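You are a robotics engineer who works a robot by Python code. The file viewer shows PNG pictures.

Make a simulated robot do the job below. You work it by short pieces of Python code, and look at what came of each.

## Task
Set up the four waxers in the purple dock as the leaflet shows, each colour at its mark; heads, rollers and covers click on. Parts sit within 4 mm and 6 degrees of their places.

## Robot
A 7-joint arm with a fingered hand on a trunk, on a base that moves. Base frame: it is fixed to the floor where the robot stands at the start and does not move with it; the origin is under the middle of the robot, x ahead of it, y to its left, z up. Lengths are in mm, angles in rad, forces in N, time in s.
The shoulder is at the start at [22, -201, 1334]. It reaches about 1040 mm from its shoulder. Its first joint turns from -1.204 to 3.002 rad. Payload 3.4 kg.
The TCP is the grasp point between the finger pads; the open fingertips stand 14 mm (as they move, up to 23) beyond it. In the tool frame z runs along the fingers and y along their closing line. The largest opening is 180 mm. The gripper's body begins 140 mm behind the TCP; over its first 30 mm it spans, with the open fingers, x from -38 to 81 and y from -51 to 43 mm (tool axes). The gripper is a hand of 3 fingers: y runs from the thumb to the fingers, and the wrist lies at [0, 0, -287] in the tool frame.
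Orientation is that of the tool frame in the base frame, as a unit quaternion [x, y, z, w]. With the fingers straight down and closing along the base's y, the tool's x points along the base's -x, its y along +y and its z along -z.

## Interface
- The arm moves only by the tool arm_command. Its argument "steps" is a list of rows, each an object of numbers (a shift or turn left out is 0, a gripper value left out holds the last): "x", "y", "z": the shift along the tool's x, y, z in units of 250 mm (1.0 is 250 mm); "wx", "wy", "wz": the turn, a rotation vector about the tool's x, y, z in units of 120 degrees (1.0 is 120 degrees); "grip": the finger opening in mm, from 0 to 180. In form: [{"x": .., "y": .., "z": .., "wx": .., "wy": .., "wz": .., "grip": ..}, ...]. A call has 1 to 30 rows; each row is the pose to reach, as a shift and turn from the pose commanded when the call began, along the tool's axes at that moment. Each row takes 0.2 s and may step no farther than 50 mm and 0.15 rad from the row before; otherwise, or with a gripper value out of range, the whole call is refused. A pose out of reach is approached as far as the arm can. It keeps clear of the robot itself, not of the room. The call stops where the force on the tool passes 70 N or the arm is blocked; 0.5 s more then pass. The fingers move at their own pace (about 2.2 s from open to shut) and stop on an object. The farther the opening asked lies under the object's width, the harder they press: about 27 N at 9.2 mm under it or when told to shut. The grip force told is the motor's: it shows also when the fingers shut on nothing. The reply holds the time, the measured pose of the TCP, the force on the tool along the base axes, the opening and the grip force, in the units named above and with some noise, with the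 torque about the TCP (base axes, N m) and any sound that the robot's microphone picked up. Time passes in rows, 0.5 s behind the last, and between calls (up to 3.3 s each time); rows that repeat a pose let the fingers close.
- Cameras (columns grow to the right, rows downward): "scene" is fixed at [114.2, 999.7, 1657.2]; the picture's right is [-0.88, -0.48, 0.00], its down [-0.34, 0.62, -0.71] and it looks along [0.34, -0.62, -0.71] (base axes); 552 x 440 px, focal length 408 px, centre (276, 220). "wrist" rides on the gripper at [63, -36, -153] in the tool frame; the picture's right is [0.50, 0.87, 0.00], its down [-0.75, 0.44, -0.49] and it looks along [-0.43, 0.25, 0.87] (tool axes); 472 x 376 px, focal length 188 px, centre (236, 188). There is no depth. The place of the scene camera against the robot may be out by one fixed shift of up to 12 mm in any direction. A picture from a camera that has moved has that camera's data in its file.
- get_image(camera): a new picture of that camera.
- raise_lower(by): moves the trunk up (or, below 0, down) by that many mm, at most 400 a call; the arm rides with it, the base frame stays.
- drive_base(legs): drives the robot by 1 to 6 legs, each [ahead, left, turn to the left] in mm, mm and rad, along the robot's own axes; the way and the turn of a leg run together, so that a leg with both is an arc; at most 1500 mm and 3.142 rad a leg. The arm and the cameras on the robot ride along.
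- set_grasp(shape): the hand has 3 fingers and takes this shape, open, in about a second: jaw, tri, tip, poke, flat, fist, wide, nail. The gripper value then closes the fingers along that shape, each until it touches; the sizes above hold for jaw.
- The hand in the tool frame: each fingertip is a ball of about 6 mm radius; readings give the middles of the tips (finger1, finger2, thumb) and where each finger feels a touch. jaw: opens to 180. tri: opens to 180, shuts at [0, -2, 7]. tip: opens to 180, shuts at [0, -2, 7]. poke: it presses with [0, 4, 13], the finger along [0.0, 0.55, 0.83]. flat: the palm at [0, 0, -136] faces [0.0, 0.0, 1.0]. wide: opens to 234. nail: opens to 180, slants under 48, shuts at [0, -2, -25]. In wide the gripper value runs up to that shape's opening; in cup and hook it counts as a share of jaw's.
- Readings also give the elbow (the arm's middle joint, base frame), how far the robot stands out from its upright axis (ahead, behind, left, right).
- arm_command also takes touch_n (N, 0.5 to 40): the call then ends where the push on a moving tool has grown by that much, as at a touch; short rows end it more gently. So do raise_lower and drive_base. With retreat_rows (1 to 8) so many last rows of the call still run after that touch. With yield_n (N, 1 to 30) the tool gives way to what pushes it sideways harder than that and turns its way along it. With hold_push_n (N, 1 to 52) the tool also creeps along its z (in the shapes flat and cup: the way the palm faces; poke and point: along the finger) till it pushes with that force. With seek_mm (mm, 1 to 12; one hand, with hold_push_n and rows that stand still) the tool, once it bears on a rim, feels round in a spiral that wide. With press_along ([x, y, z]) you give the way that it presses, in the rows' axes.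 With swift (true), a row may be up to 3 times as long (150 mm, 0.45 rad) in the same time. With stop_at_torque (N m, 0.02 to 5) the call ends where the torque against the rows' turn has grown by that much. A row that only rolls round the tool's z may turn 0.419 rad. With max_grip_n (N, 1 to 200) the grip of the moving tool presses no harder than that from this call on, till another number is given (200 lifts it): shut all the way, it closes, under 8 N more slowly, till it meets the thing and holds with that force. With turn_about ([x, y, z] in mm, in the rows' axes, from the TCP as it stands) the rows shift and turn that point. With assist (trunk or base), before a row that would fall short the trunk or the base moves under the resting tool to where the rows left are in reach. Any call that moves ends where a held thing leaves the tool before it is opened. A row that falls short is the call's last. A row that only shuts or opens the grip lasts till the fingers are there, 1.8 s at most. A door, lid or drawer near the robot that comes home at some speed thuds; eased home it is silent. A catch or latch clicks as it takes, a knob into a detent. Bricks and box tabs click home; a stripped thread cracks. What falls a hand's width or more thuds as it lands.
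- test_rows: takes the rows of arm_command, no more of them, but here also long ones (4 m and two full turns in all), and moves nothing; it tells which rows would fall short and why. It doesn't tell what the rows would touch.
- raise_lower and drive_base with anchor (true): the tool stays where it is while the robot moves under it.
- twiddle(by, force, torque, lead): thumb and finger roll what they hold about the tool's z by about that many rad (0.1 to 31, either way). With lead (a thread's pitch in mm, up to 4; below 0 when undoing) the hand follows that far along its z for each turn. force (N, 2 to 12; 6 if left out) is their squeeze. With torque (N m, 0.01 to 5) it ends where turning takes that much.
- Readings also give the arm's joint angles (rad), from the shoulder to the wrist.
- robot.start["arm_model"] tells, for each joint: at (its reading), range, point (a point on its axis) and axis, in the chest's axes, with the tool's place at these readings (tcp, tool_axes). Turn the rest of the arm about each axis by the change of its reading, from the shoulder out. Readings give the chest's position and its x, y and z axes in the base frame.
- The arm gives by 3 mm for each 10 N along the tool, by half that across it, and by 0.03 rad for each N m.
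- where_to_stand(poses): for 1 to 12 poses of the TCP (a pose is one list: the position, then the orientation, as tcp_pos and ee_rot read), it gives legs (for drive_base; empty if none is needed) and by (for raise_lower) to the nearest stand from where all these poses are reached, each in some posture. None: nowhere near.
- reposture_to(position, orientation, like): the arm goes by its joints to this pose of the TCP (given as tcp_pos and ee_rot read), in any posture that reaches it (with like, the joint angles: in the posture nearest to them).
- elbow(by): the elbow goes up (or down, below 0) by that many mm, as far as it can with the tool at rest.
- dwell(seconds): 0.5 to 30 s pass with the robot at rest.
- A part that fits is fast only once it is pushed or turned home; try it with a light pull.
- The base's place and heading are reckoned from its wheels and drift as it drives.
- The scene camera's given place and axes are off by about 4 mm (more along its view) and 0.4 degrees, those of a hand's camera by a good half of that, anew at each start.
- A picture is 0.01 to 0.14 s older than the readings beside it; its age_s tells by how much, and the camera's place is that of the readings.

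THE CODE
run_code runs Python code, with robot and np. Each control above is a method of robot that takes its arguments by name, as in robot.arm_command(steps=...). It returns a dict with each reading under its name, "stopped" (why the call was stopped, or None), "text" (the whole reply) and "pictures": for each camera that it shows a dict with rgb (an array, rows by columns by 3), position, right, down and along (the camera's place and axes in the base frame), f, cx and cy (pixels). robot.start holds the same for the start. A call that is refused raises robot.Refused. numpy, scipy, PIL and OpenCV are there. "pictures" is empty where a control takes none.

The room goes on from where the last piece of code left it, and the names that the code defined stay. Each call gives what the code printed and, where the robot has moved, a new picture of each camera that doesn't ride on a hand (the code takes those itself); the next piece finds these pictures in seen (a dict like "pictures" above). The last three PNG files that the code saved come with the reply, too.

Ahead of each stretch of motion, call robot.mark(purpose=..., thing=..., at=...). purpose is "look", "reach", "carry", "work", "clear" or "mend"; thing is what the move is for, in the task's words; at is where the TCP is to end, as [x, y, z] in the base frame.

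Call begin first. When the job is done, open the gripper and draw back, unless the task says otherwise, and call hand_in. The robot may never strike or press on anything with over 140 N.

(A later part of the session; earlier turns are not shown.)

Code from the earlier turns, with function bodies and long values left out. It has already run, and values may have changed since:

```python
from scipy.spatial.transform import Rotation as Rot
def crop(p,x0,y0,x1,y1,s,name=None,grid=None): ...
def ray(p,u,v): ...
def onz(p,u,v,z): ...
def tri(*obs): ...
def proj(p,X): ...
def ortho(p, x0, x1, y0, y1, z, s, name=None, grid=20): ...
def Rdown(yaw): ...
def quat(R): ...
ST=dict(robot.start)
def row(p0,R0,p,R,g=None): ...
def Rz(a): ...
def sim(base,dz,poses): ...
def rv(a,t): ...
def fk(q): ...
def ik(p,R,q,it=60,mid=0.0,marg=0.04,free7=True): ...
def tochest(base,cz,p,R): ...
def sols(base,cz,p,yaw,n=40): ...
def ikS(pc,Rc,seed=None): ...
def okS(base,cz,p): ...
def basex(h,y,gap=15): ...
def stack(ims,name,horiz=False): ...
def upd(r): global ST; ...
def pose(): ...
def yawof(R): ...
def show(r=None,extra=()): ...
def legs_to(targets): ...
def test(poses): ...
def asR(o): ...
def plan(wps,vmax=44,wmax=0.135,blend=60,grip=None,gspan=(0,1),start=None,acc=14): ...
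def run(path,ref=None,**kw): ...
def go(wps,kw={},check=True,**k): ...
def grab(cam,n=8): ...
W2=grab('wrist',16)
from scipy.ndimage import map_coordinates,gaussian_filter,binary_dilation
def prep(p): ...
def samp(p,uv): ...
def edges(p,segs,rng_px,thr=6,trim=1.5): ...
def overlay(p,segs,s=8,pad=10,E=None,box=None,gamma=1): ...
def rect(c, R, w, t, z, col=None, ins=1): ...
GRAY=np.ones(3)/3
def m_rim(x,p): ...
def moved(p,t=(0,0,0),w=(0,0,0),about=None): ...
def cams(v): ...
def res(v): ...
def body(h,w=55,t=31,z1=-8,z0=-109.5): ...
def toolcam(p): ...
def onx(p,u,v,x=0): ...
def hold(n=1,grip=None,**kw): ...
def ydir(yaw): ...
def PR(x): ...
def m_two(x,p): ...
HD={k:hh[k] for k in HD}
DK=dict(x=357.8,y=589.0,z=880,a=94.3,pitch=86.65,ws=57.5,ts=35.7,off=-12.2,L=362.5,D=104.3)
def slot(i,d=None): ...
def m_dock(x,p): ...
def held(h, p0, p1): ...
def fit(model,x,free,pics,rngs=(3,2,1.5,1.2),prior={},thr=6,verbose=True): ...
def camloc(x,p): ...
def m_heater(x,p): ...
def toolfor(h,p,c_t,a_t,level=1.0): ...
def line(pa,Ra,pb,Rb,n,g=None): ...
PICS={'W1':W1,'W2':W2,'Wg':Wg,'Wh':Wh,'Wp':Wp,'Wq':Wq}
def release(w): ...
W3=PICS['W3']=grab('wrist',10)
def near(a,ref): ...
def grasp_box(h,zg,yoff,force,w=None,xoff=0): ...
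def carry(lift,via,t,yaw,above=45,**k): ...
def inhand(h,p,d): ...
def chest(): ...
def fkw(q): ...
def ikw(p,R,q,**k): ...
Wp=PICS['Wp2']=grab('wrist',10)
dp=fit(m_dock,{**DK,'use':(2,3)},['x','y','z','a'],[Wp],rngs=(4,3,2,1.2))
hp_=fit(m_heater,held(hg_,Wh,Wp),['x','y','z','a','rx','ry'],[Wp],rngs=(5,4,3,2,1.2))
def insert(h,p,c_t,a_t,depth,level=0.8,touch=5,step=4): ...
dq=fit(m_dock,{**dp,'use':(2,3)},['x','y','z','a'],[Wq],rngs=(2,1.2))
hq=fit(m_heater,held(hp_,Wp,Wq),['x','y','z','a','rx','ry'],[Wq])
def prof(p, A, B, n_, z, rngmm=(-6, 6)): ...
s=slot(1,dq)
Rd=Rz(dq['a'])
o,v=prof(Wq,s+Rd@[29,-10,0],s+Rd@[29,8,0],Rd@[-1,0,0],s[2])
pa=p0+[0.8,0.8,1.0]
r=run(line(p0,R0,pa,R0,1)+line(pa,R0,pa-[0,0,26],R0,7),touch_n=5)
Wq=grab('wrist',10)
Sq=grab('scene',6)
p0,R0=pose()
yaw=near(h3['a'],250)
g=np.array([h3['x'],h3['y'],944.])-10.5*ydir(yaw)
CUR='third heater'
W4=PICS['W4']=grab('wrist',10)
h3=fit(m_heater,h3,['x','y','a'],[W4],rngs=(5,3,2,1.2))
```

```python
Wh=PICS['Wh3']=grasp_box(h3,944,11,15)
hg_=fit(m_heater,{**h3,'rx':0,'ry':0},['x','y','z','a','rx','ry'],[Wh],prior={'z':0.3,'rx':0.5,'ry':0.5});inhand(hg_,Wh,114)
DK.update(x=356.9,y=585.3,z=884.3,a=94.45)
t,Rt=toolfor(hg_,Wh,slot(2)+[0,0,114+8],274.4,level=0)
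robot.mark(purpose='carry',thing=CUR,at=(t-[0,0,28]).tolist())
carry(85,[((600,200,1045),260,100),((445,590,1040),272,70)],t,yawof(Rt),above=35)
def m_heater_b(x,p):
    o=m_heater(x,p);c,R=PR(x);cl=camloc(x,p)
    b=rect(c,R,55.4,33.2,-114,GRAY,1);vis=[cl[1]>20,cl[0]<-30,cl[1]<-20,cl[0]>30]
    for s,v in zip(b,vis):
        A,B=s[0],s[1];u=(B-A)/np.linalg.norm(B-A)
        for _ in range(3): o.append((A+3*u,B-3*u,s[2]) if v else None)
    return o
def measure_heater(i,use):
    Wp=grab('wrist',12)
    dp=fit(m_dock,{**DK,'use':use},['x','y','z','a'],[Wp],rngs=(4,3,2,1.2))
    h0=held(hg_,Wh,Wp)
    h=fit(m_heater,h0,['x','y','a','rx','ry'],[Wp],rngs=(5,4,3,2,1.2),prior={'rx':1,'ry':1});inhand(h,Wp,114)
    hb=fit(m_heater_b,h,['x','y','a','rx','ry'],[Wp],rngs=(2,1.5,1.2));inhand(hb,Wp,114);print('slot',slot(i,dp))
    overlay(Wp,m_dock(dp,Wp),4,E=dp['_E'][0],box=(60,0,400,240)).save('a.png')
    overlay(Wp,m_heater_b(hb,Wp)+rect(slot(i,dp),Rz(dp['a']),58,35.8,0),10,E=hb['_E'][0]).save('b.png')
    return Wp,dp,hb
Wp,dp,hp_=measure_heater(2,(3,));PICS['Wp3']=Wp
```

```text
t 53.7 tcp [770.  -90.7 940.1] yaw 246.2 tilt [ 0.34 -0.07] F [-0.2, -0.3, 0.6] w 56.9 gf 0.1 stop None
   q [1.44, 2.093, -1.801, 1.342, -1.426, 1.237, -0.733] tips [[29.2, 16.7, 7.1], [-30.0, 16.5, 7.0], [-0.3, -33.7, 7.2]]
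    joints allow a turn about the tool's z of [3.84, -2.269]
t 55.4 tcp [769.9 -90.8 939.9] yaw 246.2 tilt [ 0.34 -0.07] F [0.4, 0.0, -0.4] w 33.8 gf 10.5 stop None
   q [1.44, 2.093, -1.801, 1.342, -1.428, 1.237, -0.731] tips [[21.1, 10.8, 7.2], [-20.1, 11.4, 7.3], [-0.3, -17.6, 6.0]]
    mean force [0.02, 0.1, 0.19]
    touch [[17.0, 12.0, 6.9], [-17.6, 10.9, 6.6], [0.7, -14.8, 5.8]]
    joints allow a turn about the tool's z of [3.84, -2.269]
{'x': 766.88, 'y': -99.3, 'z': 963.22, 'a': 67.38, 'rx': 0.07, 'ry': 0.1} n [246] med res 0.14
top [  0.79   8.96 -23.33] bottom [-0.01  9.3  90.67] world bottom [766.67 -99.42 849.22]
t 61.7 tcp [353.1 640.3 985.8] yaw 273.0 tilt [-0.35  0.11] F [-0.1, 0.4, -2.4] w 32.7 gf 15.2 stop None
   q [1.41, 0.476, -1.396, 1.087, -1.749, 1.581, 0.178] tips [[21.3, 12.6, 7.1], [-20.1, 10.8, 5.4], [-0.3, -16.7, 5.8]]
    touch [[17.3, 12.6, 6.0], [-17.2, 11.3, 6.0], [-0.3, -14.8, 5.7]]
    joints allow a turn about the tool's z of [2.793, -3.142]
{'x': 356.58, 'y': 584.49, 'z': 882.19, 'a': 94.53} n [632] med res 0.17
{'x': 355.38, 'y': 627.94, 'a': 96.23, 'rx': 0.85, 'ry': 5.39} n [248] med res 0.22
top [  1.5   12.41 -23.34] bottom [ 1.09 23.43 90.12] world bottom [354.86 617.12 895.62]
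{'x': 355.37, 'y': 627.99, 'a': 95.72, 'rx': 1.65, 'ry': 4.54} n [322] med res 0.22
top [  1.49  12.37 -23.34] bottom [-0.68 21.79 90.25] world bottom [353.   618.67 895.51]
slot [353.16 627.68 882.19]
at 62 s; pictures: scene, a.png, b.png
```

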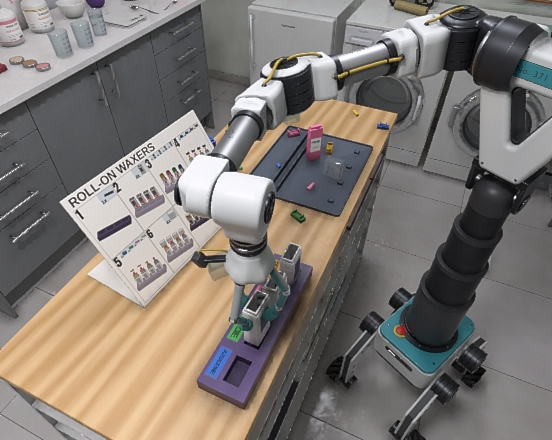

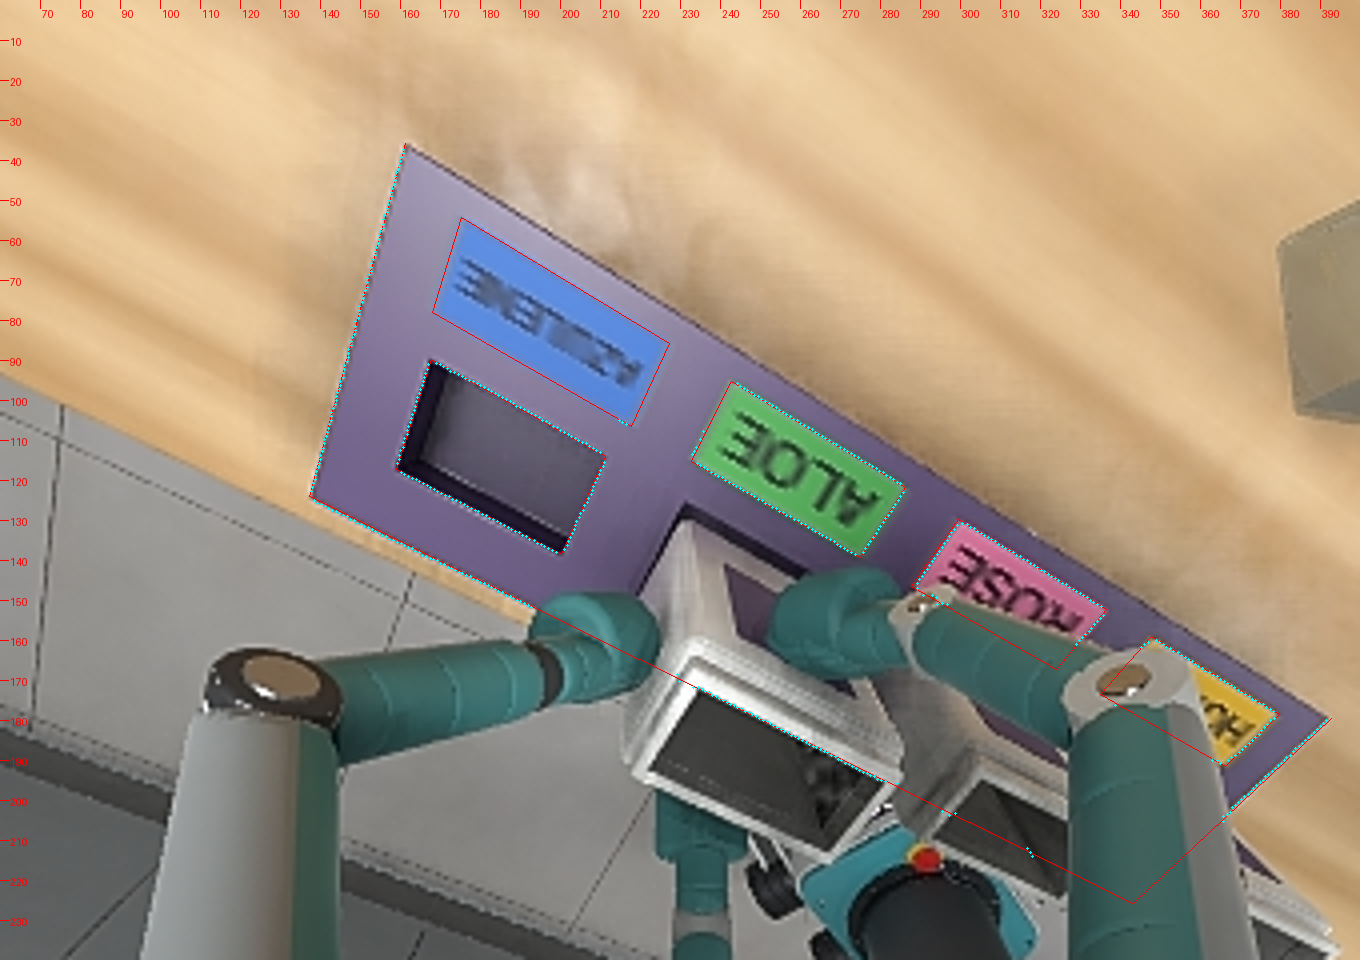

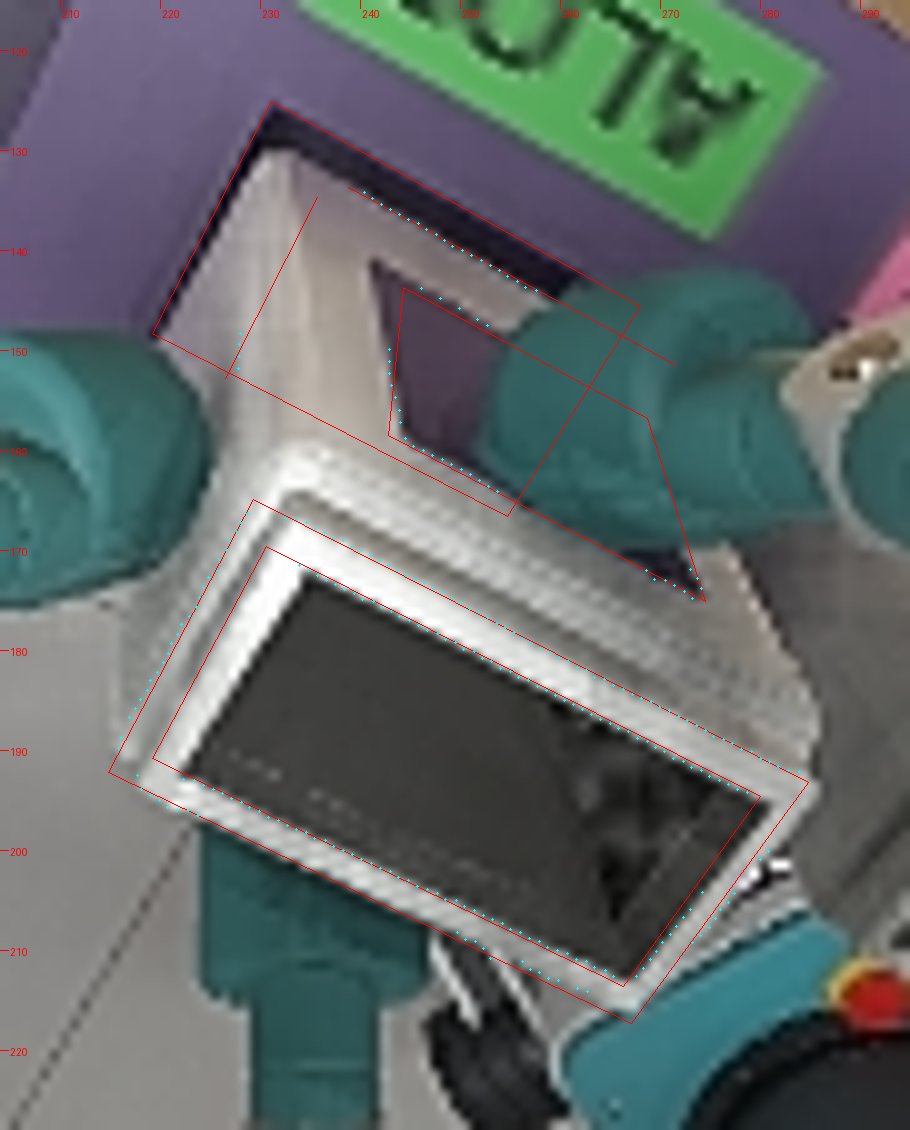

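```python
def score(p,segs):
    prep(p);tot=0;H,Wd=p['mask'].shape
    for s in segs:
        if s is None:continue
        a,b=proj(p,np.array([s[0],s[1]]));L=np.linalg.norm(b-a)
        if L<3 or L>600:continue
        t=np.linspace(.08,.92,max(3,int(L/2)));n=np.array([-(b-a)[1],(b-a)[0]])/L;c=a+t[:,None]*(b-a)
        ok=(c[:,0]>2)&(c[:,0]<Wd-2)&(c[:,1]>2)&(c[:,1]<H-2)
        if not ok.any():continue
        c=c[ok];c=c[~p['mask'][c[:,1].astype(int),c[:,0].astype(int)]]
        if not len(c):continue
        dv=samp(p,c+n*.8)-samp(p,c-n*.8)
        if len(s)>2 and s[2] is not None: g=np.sign((proj(p,s[2][0])-a)@n)*(dv@np.array(s[2][1],float))
        else: g=np.linalg.norm(dv,axis=1)/1.73
        tot+=np.tanh(g/40).sum()*L/len(t)
    return tot
import itertools
def coarse(model,x,pics,**rng_):
    best=None;ks=list(rng_)
    for vals in itertools.product(*[np.arange(-r[0],r[0]+1e-6,r[1]) for r in rng_.values()]):
        y=dict(x)
        for k,v in zip(ks,vals):y[k]=x[k]+v
        s=sum(score(p,model(y,p)) for p in pics)
        if best is None or s>best[0]:best=(s,y)
    return best[1]
def measure_heater(i,use,Wp=None):
    Wp=Wp or grab('wrist',12)
    dp=fit(m_dock,{**DK,'use':use},['x','y','z','a'],[Wp],rngs=(4,3,2,1.2))
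    h0=coarse(m_heater_b,held(hg_,Wh,Wp),[Wp],x=(3,1),y=(6,1),a=(2,1))
    h=fit(m_heater,h0,['x','y','z','a','rx','ry'],[Wp],rngs=(2,1.5,1.2),prior={'rx':1,'ry':1});inhand(h,Wp,114)
    hb=fit(m_heater_b,h0,['x','y','a','rx','ry'],[Wp],rngs=(2,1.5,1.2));inhand(hb,Wp,114);print('slot',slot(i,dp))
    overlay(Wp,m_heater_b(hb,Wp)+rect(slot(i,dp),Rz(dp['a']),58,35.8,0),10,E=hb['_E'][0]).save('b.png')
    return Wp,dp,hb
Wp,dp,hp_=measure_heater(2,(3,),Wp)
# the same measure on the second heater's picture at the rim, as a check
Wp2=PICS['Wp2'];d_=fit(m_dock,{**DK,'use':(2,3)},['x','y','z','a'],[Wp2],rngs=(4,3,2,1.2))
h_=fit(m_heater_b,{**HD,'x':362.3,'y':542.8,'z':987.5-92.2+114,'a':93.8,'rx':0,'ry':0},['x','y','a','rx','ry'],[Wp2],rngs=(2,1.5,1.2));inhand(h_,Wp2,114);print(slot(1,d_))
```

```text
{'x': 356.58, 'y': 584.49, 'z': 882.19, 'a': 94.53} n [632] med res 0.17
Traceback (most recent call last):
  File "code38", line 35, in <module>
    Wp,dp,hp_=measure_heater(2,(3,),Wp)
              ~~~~~~~~~~~~~~^^^^^^^^^^^
  File "code38", line 30, in measure_heater
    h0=coarse(m_heater_b,held(hg_,Wh,Wp),[Wp],x=(3,1),y=(6,1),a=(2,1))
TypeError: coarse() got multiple values for argument 'x'
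at 62 s; pictures: none, as the robot has not moved
```

```python
def coarse(model,x0,pics,**rng_):
    best=None;ks=list(rng_)
    for vals in itertools.product(*[np.arange(-r[0],r[0]+1e-6,r[1]) for r in rng_.values()]):
        y=dict(x0)
        for k,v in zip(ks,vals):y[k]=x0[k]+v
        s=sum(score(p,model(y,p)) for p in pics)
        if best is None or s>best[0]:best=(s,y)
    return best[1]
Wp,dp,hp_=measure_heater(2,(3,),Wp)
Wp2=PICS['Wp2'];d_=fit(m_dock,{**DK,'use':(2,3)},['x','y','z','a'],[Wp2],rngs=(4,3,2,1.2))
h_=fit(m_heater_b,{**HD,'x':362.3,'y':542.8,'z':987.5-92.2+114,'a':93.8,'rx':0,'ry':0},['x','y','a','rx','ry'],[Wp2],rngs=(2,1.5,1.2));inhand(h_,Wp2,114);print(slot(1,d_))
```

```text
{'x': 356.58, 'y': 584.49, 'z': 882.19, 'a': 94.53} n [632] med res 0.17
{'x': 355.3, 'y': 625.33, 'z': 1008.5, 'a': 93.0, 'rx': 0.82, 'ry': -2.21} n [302] med res 0.13
top [  1.28  15.01 -22.74] bottom [ 0.33 10.86 91.18] world bottom [353.45 629.64 894.59]
{'x': 355.57, 'y': 625.5, 'a': 93.31, 'rx': 1.66, 'ry': -1.48} n [427] med res 0.14
top [  1.56  14.85 -23.35] bottom [-1.08 12.17 90.59] world bottom [352.1  628.26 895.19]
slot [353.16 627.68 882.19]
{'x': 357.28, 'y': 585.5, 'z': 884.12, 'a': 94.57} n [897] med res 0.16
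{'x': 362.03, 'y': 542.58, 'a': 93.98, 'rx': 0.67, 'ry': 0.24} n [408] med res 0.11
top [ -0.03  13.44 -21.75] bottom [-1.35 13.46 92.25] world bottom [360.73 542.01 895.31]
[360.73 542.32 884.12]
at 62 s; pictures: b.png
```

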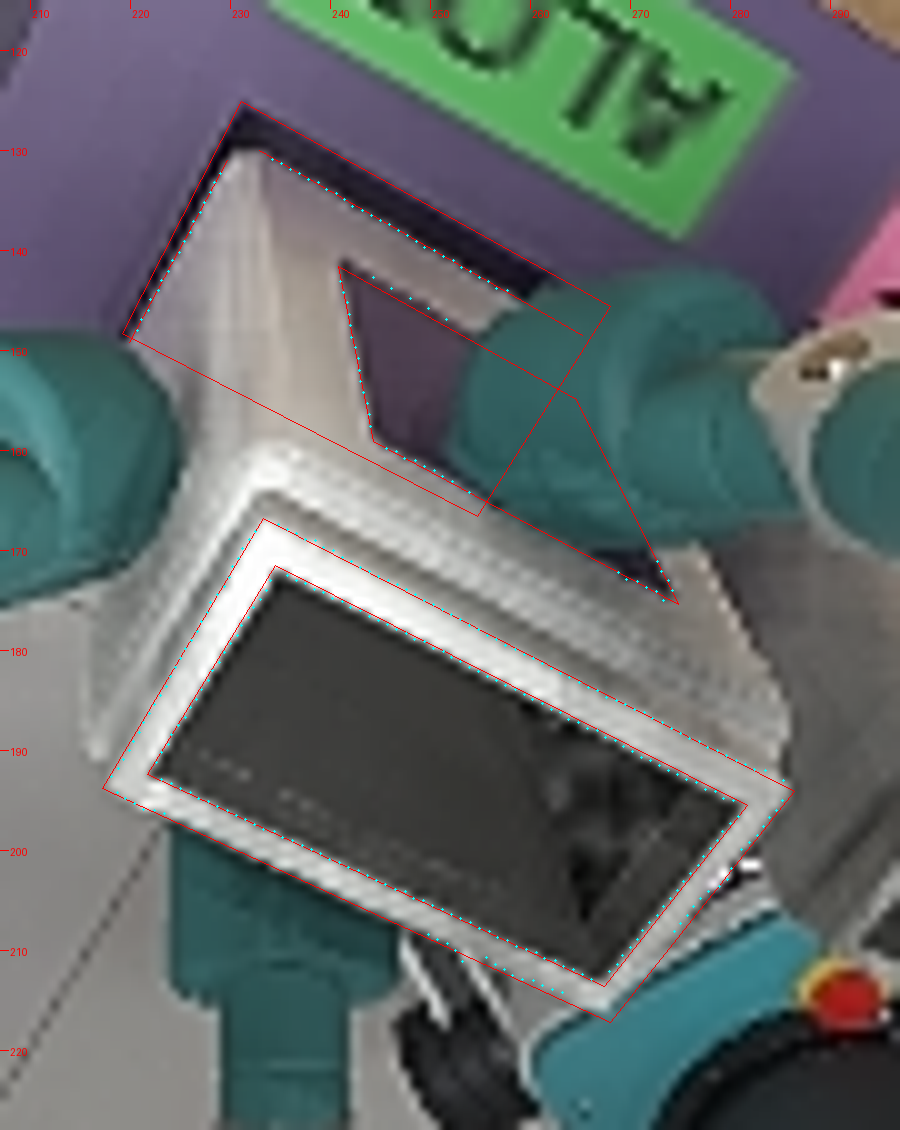

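```python
def insert(h,p,foot,c_t,a_t,above,depth,level=0.8,touch=5,step=4.5):
    # bring the point 'foot' (part frame) to 'above' mm over c_t, then go straight down
    c,R=PR(h)
    if abs((a_t-h['a']+180)%360-180)>90:a_t+=180
    Rt=Rz(a_t)@Rot.from_rotvec((1-level)*np.radians([h.get('rx',0),h.get('ry',0),0])).as_matrix()
    D=Rt@R.T;f=c+R@np.array(foot,float)
    pa=np.array(c_t)+[0,0,above]+D@(p['tcp']-f);Ra=D@p['R'];p0,R0=pose()
    n=int(np.ceil((depth+above)/step))
    r=run(line(p0,R0,pa,Ra,2)+line(pa,Ra,pa-[0,0,depth+above],Ra,n),touch_n=touch);print('shift',pa-p0,'aim xy',pa[:2],'rim at z',pa[2]-above);show(r);return r
r=insert(hp_,Wp,[0,0,-114],slot(2,dp),dp['a'],6,27,level=0.7)
```

```text
shift [-1.16  0.93 -7.21] aim xy [351.94 641.23] rim at z 972.5860629915987
t 64.5 tcp [352.7 643.4 953.4] yaw 274.3 tilt [ 1.06 -0.76] F [0.5, 0.4, 0.9] w 32.7 gf 15.2 stop stopped in row 10: the force on the tool changed by as much as was asked; the commanded pose now lies on the row's line, as far along as the tool got
   q [1.379, 0.442, -1.422, 1.038, -1.777, 1.552, 0.143] tips [[19.2, 12.6, 7.2], [-20.1, 10.8, 5.4], [0.4, -18.3, 5.9]]
    touch [[16.8, 11.9, 6.2], [-17.2, 10.7, 5.9], [-0.3, -13.9, 6.0]]
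    joints allow a turn about the tool's z of [2.793, -3.142]
    stopped in row 10 the force on the tool changed by as much as was asked; the commanded pose now lies on the row's line, as far along as the tool got
at 64 s; pictures: scene
```

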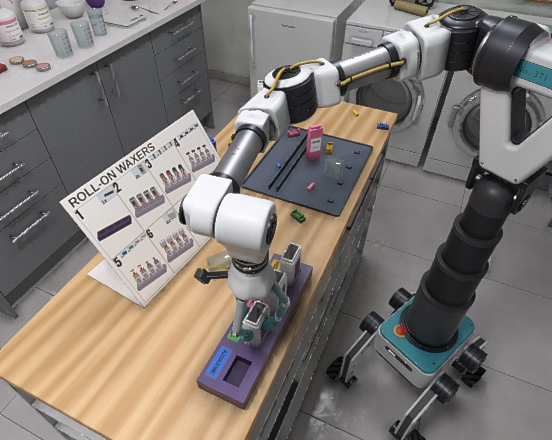

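```python
h4=coarse(m_heater,{**HD,'x':847,'y':-243,'z':963.5,'a':30},[W4],x=(6,1.5),y=(6,1.5),a=(8,2))
h4=fit(m_heater,h4,['x','y','a'],[W4],rngs=(2,1.2))
show(release(56))
p0,R0=pose();yaw=near(h4['a'],230)
g=np.array([h4['x'],h4['y'],944.])-11.5*ydir(yaw)
CUR='fourth heater';robot.mark(purpose='reach',thing=CUR,at=g.tolist())
go([(p0+[0,0,85],R0,45),((590,230,1050),250,140),(g+[0,0,100],yaw,45),(g+[0,0,60],yaw)],vmax=47,wmax=0.14)
W5=PICS['W5']=grab('wrist',10);crop(W5,0,0,472,376,3,'a.png',20)
h4=coarse(m_heater,h4,[W5],x=(4,1),y=(4,1))
h4=fit(m_heater,h4,['x','y','z','a'],[W5],rngs=(2,1.2))
overlay(W5,m_heater(h4,W5),8,E=h4['_E'][0]).save('b.png')
```

```text
{'x': 846.53, 'y': -239.81, 'a': 35.13} n [380] med res 0.13
t 66.0 tcp [353.2 643.6 952.9] yaw 274.2 tilt [ 1.06 -0.76] F [-0.7, -0.4, -0.1] w 55.0 gf 0.0 stop None
   q [1.379, 0.442, -1.422, 1.038, -1.777, 1.55, 0.143] tips [[30.3, 17.7, 6.3], [-28.7, 16.9, 6.6], [0.0, -34.9, 6.6]]
    mean force [0.16, 0.22, 0.34]
    joints allow a turn about the tool's z of [2.793, -3.142]
t 72.3 tcp [ 858.8 -234.4 1003.5] yaw 215.2 tilt [-0.21 -0.41] F [-0.7, -0.3, -0.8] w 55.6 gf 0.0 stop None
   q [1.497, 1.984, -1.742, 0.693, -1.372, 1.435, -0.719] tips [[30.3, 17.7, 6.3], [-28.7, 16.9, 6.6], [0.0, -34.9, 6.6]]
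    joints allow a turn about the tool's z of [3.665, -2.269]
{'x': 848.55, 'y': -242.9, 'z': 963.94, 'a': 35.3} n [247] med res 0.10
at 72 s; pictures: scene, a.png, b.png
```

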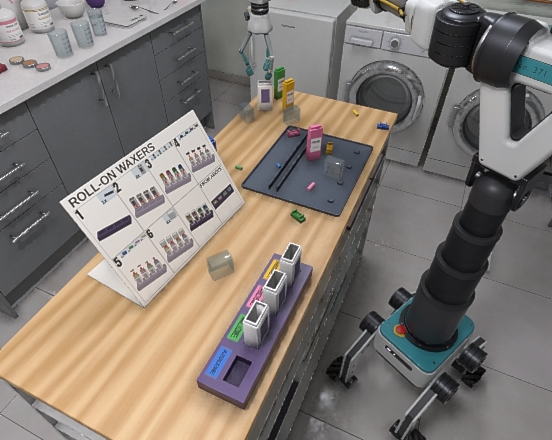

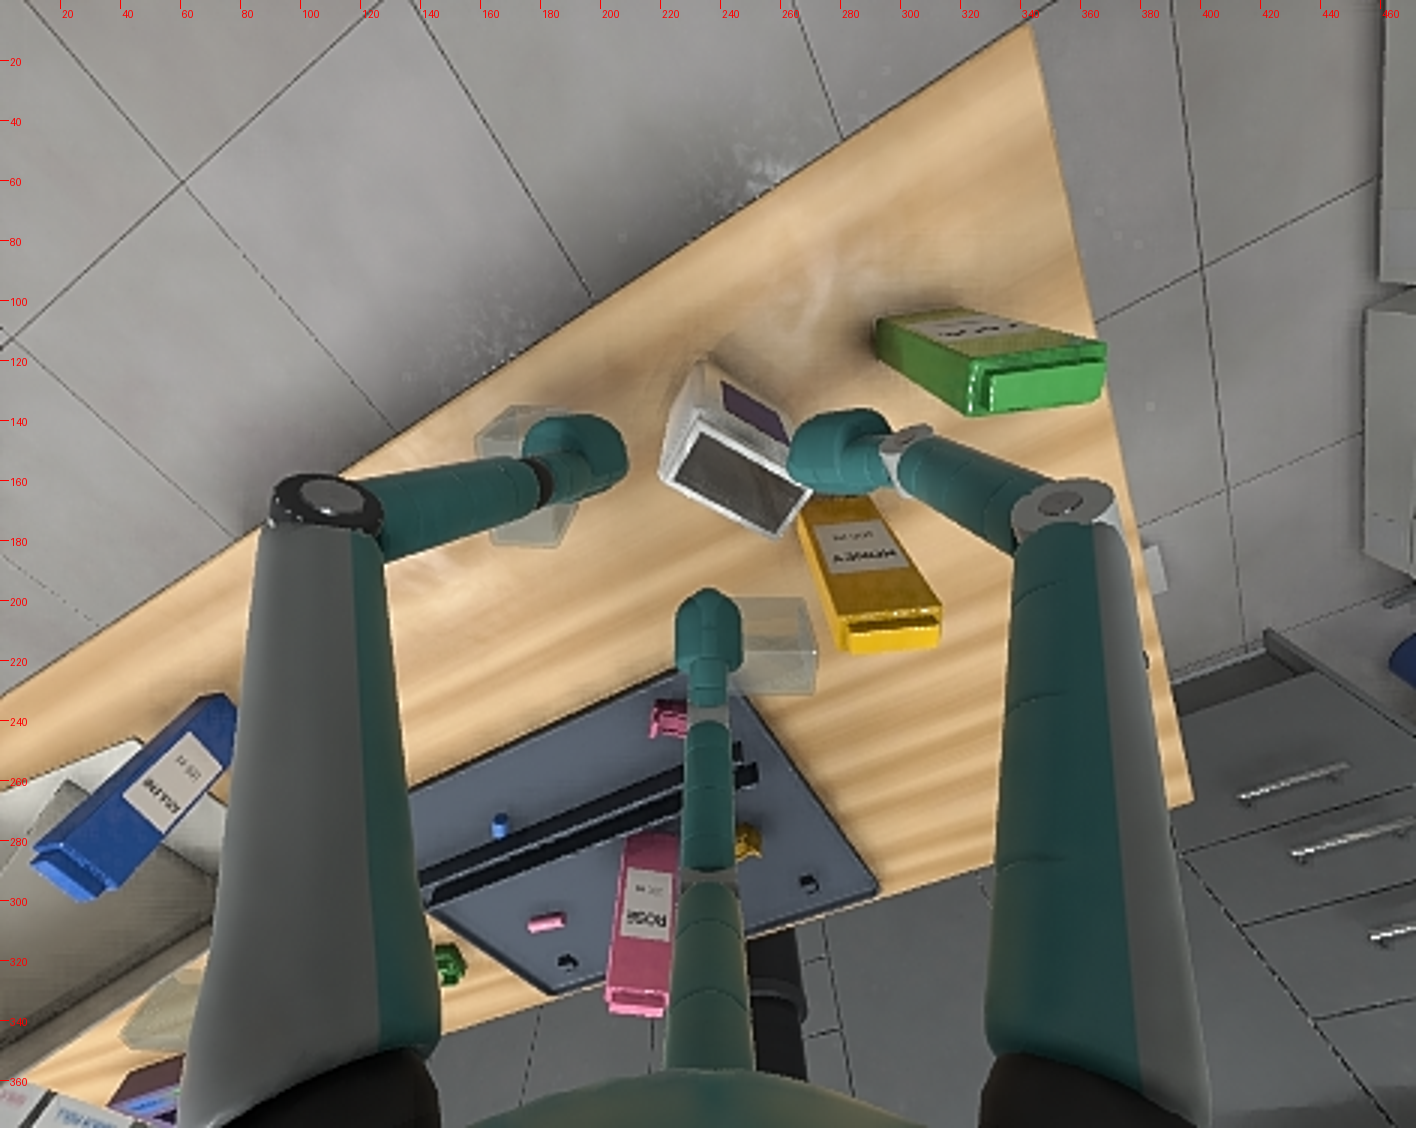

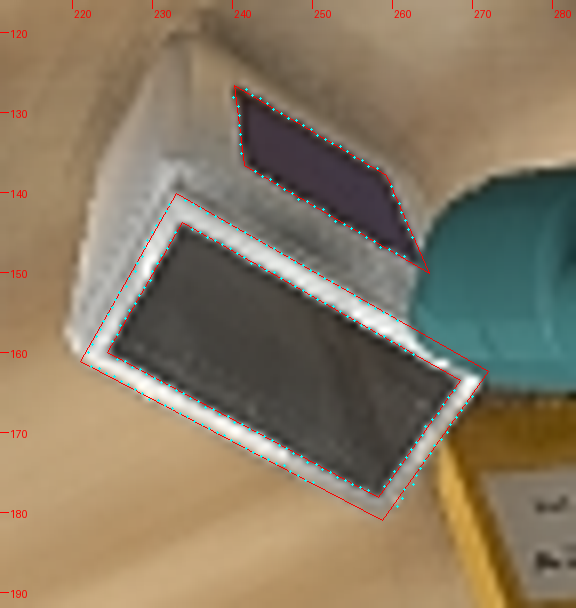

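```python
Wh=PICS['Wh4']=grasp_box(h4,943,12,15)
hg_=coarse(m_heater,{**h4,'rx':0,'ry':0},[Wh],x=(4,1),y=(4,1),a=(2,1))
hg_=fit(m_heater,hg_,['x','y','z','a','rx','ry'],[Wh],rngs=(2,1.2),prior={'z':0.3,'rx':0.5,'ry':0.5});inhand(hg_,Wh,114)
DK.update(x=356.7,y=584.8,z=883,a=94.5)
t,Rt=toolfor(hg_,Wh,slot(3)+[0,1.5,114+8],274.4,level=0)
robot.mark(purpose='carry',thing=CUR,at=(t-[0,0,28]).tolist())
carry(85,[((620,100,1045),240,140),((440,660,1035),272,70)],t,yawof(Rt),above=35,vmax=48,wmax=0.14,acc=17)
Wp,dp,hp_=measure_heater(3,());PICS['Wp4']=Wp
overlay(Wp,m_dock(dp,Wp),4,E=dp['_E'][0],box=(130,30,450,260)).save('a.png')
```

```text
t 73.8 tcp [ 855.2 -236.4  943.5] yaw 215.4 tilt [0.06 0.36] F [0.2, 0.2, 0.7] w 55.6 gf 0.1 stop None
   q [1.658, 1.965, -1.993, 0.649, -1.304, 1.332, -0.756] tips [[30.3, 17.7, 6.3], [-28.7, 16.9, 6.6], [0.0, -34.9, 6.6]]
    joints allow a turn about the tool's z of [3.84, -2.094]
t 75.5 tcp [ 855.5 -236.2  943.5] yaw 215.4 tilt [0.16 0.31] F [-0.2, -0.5, 0.3] w 33.6 gf 14.7 stop None
   q [1.658, 1.965, -1.991, 0.649, -1.306, 1.33, -0.754] tips [[22.3, 12.8, 7.6], [-18.6, 10.2, 7.3], [0.7, -19.1, 6.3]]
    mean force [-0.14, -0.06, 0.01]
    touch [[18.5, 12.1, 6.8], [-16.0, 10.5, 7.7], [0.0, -16.4, 6.0]]
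    joints allow a turn about the tool's z of [3.84, -2.094]
{'x': 846.46, 'y': -243.61, 'z': 963.78, 'a': 35.25, 'rx': -0.04, 'ry': -0.89} n [311] med res 0.11
top [  0.75  11.55 -20.34] bottom [ 1.14 10.39 93.65] world bottom [ 847.95 -242.64  849.79]
t 82.4 tcp [347.3 730.2 984.5] yaw 274.0 tilt [-0.01  0.23] F [-0.7, 0.8, -1.4] w 33.1 gf 15.3 stop None
   q [1.459, 0.159, -1.41, 0.494, -1.754, 1.529, -0.11] tips [[21.8, 13.5, 6.6], [-19.1, 12.3, 6.4], [0.3, -17.0, 5.5]]
    touch [[19.7, 14.3, 7.4], [-15.8, 11.9, 7.0], [-0.4, -13.3, 5.8]]
    joints allow a turn about the tool's z of [3.142, -2.793]
{'x': 357.16, 'y': 581.07, 'z': 880.99, 'a': 94.43} n [320] med res 0.13
{'x': 351.56, 'y': 714.68, 'z': 1003.33, 'a': 93.61, 'rx': 0.26, 'ry': -2.39} n [298] med res 0.14
top [  3.16  15.7  -18.9 ] bottom [ 2.66 11.41 95.02] world bottom [350.74 719.39 889.43]
{'x': 352.15, 'y': 715.14, 'a': 93.88, 'rx': 1.45, 'ry': -1.55} n [437] med res 0.21
top [  3.78  15.28 -20.36] bottom [ 0.88 12.66 93.57] world bottom [349.05 718.01 890.88]
slot [347.11 710.66 880.99]
at 82 s; pictures: scene, b.png, a.png
```

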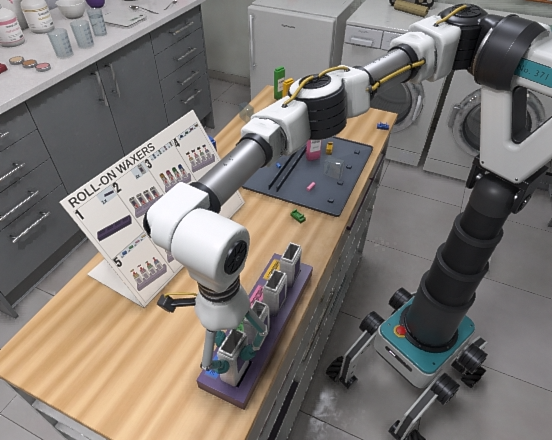

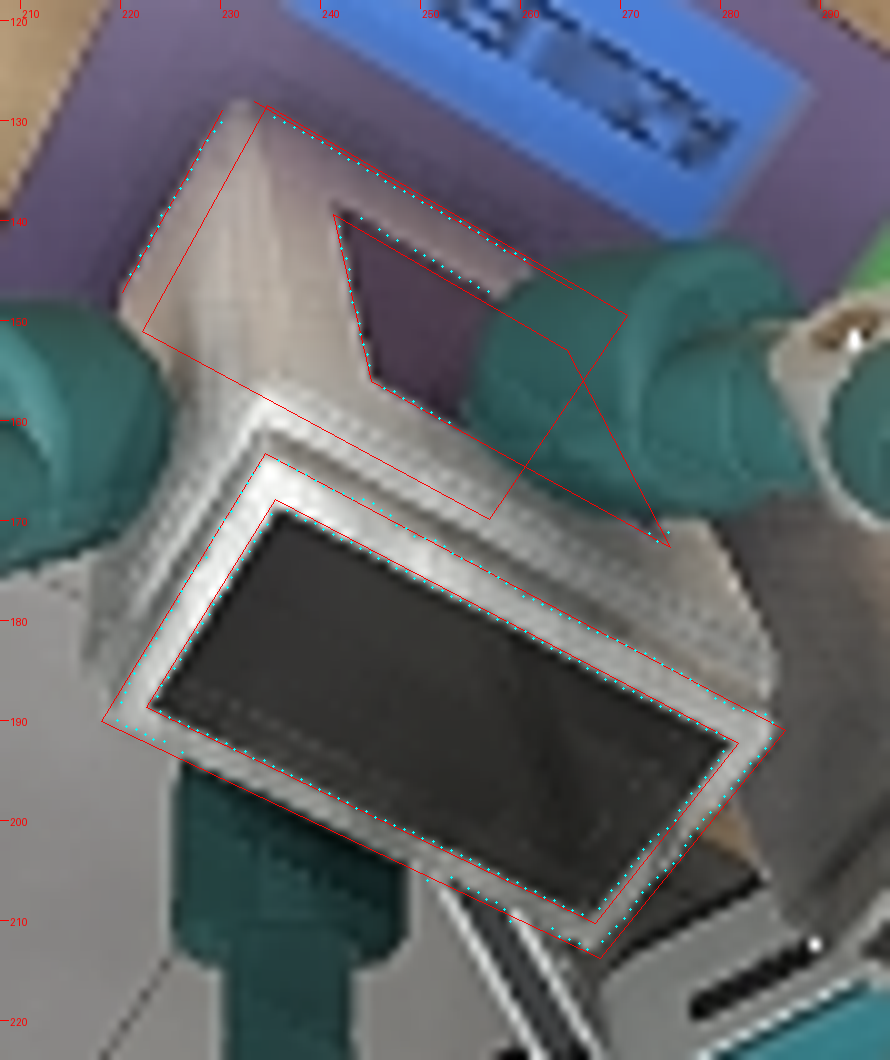

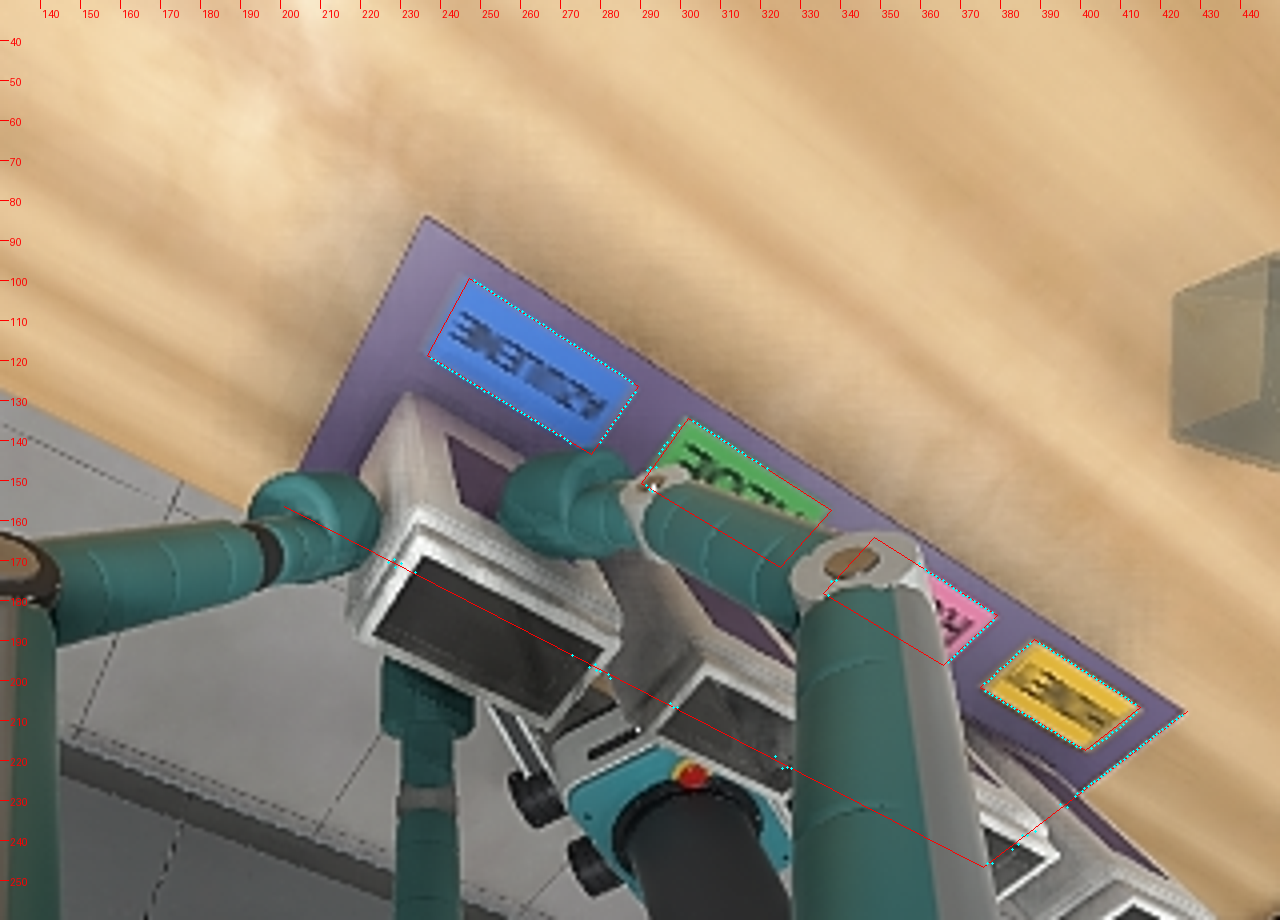

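```python
RB=np.array([-.5,0,.5])   # blue minus red: high on the dock, low on the wood
def m_dock2(x,p):
    c,R=PR(x);o=[]
    for i in range(4): o+=rect(c+R@[(i-1.5)*x['pitch'],0,0],R,x['ws'],x['ts'],0,GRAY,-1) if i in x.get('use',()) else [None]*4
    cl=camloc(x,p);cc=c+R@[0,x['off'],0]
    top=rect(cc,R,x['L'],x['D'],0,GRAY,-1);bot=rect(cc,R,x['L'],x['D'],-32,GRAY,-1)
    vis=[cl[1]<x['off']+x['D']/2,cl[0]>-x['L']/2,cl[1]>x['off']-x['D']/2,cl[0]<x['L']/2]
    near_=[False,False,cl[1]>x['off']-x['D']/2-14,cl[0]<x['L']/2+14]
    for k in range(4): o.append(None if k==0 else top[k] if vis[k] else bot[k] if near_[k] else None)
    cols=[[.5,.5,-.5],[1,0,0],[-.5,1,-.5],[-.5,0,1]]
    for i in range(4): o+=rect(c+R@[(i-1.5)*x['pitch'],x['lo'],0],R,x['lw'],x['lt'],0,cols[i],1)
    return o
print(camloc(dp,Wp))
dq=fit(m_dock2,dp,['x','y','z','a'],[Wp],rngs=(2,1.2));print(slot(3,dq))
dq2=fit(m_dock2,dq,['x','y','z','a','lw','lt'],[Wp],rngs=(2,1.2));print(slot(3,dq2))
for k,use in (('Wp3',(3,)),('Wp2',(2,3)),('Wp',(1,2,3))):
    d_=fit(m_dock2,{**DK,'use':use},['x','y','z','a'],[PICS[k]],rngs=(4,2,1.2));d_=fit(m_dock2,d_,['x','y','z','a','lw','lt','lo','L'],[PICS[k]],rngs=(1.5,1.2))
overlay(Wp,m_dock2(dq,Wp)+rect(slot(3,dq),Rz(dq['a']),58,35.8,0),6,E=dq['_E'][0],box=(190,70,440,240)).save('a.png')
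```

```text
[183.79 -65.84 256.31]
{'x': 357.13, 'y': 582.9, 'z': 882.55, 'a': 94.44} n [613] med res 0.09
[347.06 712.49 882.55]
{'x': 357.14, 'y': 582.87, 'z': 882.53, 'a': 94.44, 'lw': 64.8, 'lt': 25.99} n [619] med res 0.09
[347.07 712.45 882.53]
{'x': 356.59, 'y': 584.51, 'z': 881.99, 'a': 94.42} n [910] med res 0.14
{'x': 356.62, 'y': 584.53, 'z': 882.38, 'a': 94.43, 'lw': 64.29, 'lt': 25.96, 'lo': -42.91, 'L': 362.69} n [904] med res 0.14
{'x': 357.25, 'y': 585.61, 'z': 883.94, 'a': 94.46} n [1174] med res 0.14
{'x': 357.3, 'y': 585.67, 'z': 884.37, 'a': 94.46, 'lw': 64.3, 'lt': 25.89, 'lo': -42.89, 'L': 362.17} n [1180] med res 0.11
{'x': 357.14, 'y': 586.18, 'z': 883.55, 'a': 94.46} n [1174] med res 0.14
{'x': 357.21, 'y': 586.01, 'z': 883.9, 'a': 94.45, 'lw': 64.5, 'lt': 25.85, 'lo': -42.89, 'L': 361.02} n [1174] med res 0.11
at 82 s; pictures: a.png
```

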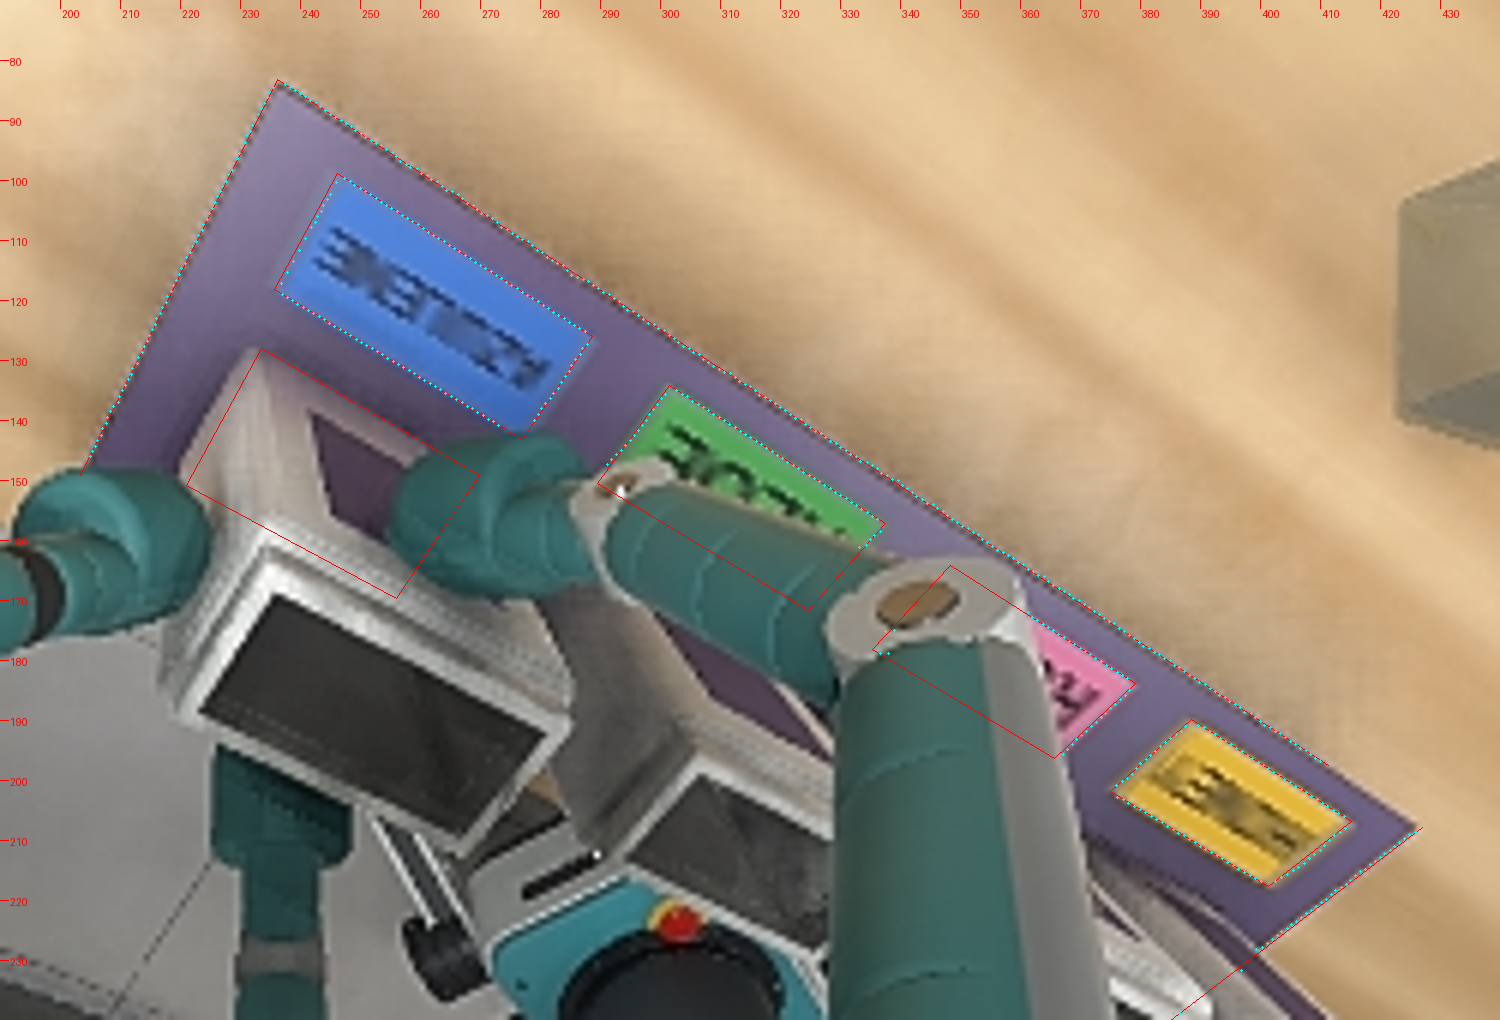

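```python
DK.update(lw=64.5,lt=25.9,lo=-42.9,L=362.2)
def m_foot(x,p): return m_heater_b(x,p)[12::3]
ha=fit(m_heater,hp_,['x','y','z','a','rx','ry'],[Wp],rngs=(1.5,1.2),prior={'z':1})
hf=fit(m_foot,{**hp_,'z':(ha['z']+hp_['z'])/2,'a':ha['a']},['x','y'],[Wp],rngs=(1.5,1.2));inhand(hf,Wp,114)
r=insert(hf,Wp,[0,0,-114],slot(3,dq),dq['a'],5,27,level=0.7)
```

```text
{'x': 351.64, 'y': 714.75, 'z': 1003.53, 'a': 93.52, 'rx': 0.29, 'ry': -2.56} n [301] med res 0.14
{'x': 351.85, 'y': 715.01} n [45] med res 0.10
top [  3.48  15.39 -19.73] bottom [ 0.6  12.74 94.21] world bottom [348.78 717.91 890.24]
shift [-3.72 -3.8  -2.97] aim xy [343.58 726.4 ] rim at z 976.5274855184692
t 85.1 tcp [344.1 726.8 958.5] yaw 275.1 tilt [ 1.08 -0.98] F [0.1, 0.7, 0.2] w 33.1 gf 15.1 stop stopped in row 10: the force on the tool changed by as much as was asked; the commanded pose now lies on the row's line, as far along as the tool got
   q [1.433, 0.129, -1.429, 0.459, -1.768, 1.51, -0.131] tips [[21.8, 13.5, 6.6], [-18.2, 12.1, 7.0], [-0.2, -17.8, 5.8]]
    touch [[19.4, 13.7, 7.4], [-15.0, 11.8, 7.7], [0.0, -14.2, 5.8]]
    joints allow a turn about the tool's z of [3.142, -2.793]
    stopped in row 10 the force on the tool changed by as much as was asked; the commanded pose now lies on the row's line, as far along as the tool got
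at 85 s; pictures: scene
```

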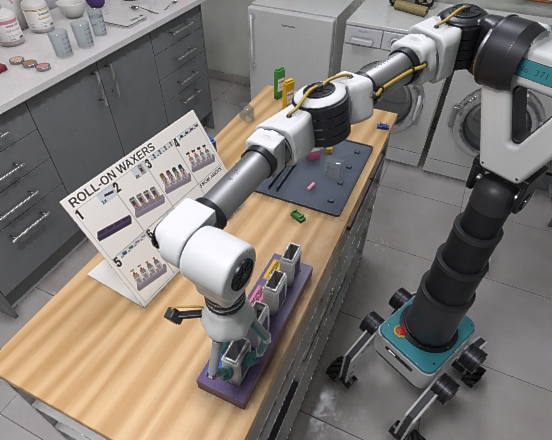

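```python
stack([crop(W5,285,95,375,145,9,None,10),crop(W5,255,155,325,225,9,None,10)],'a.png',True)
stack([crop(W2,168,175,222,245,9,None,10),crop(W4,170,225,220,302,9,None,10),crop(W3,20,190,90,268,8,None,10)],'b.png',True)
```

```text
at 85 s; pictures: a.png, b.png
```

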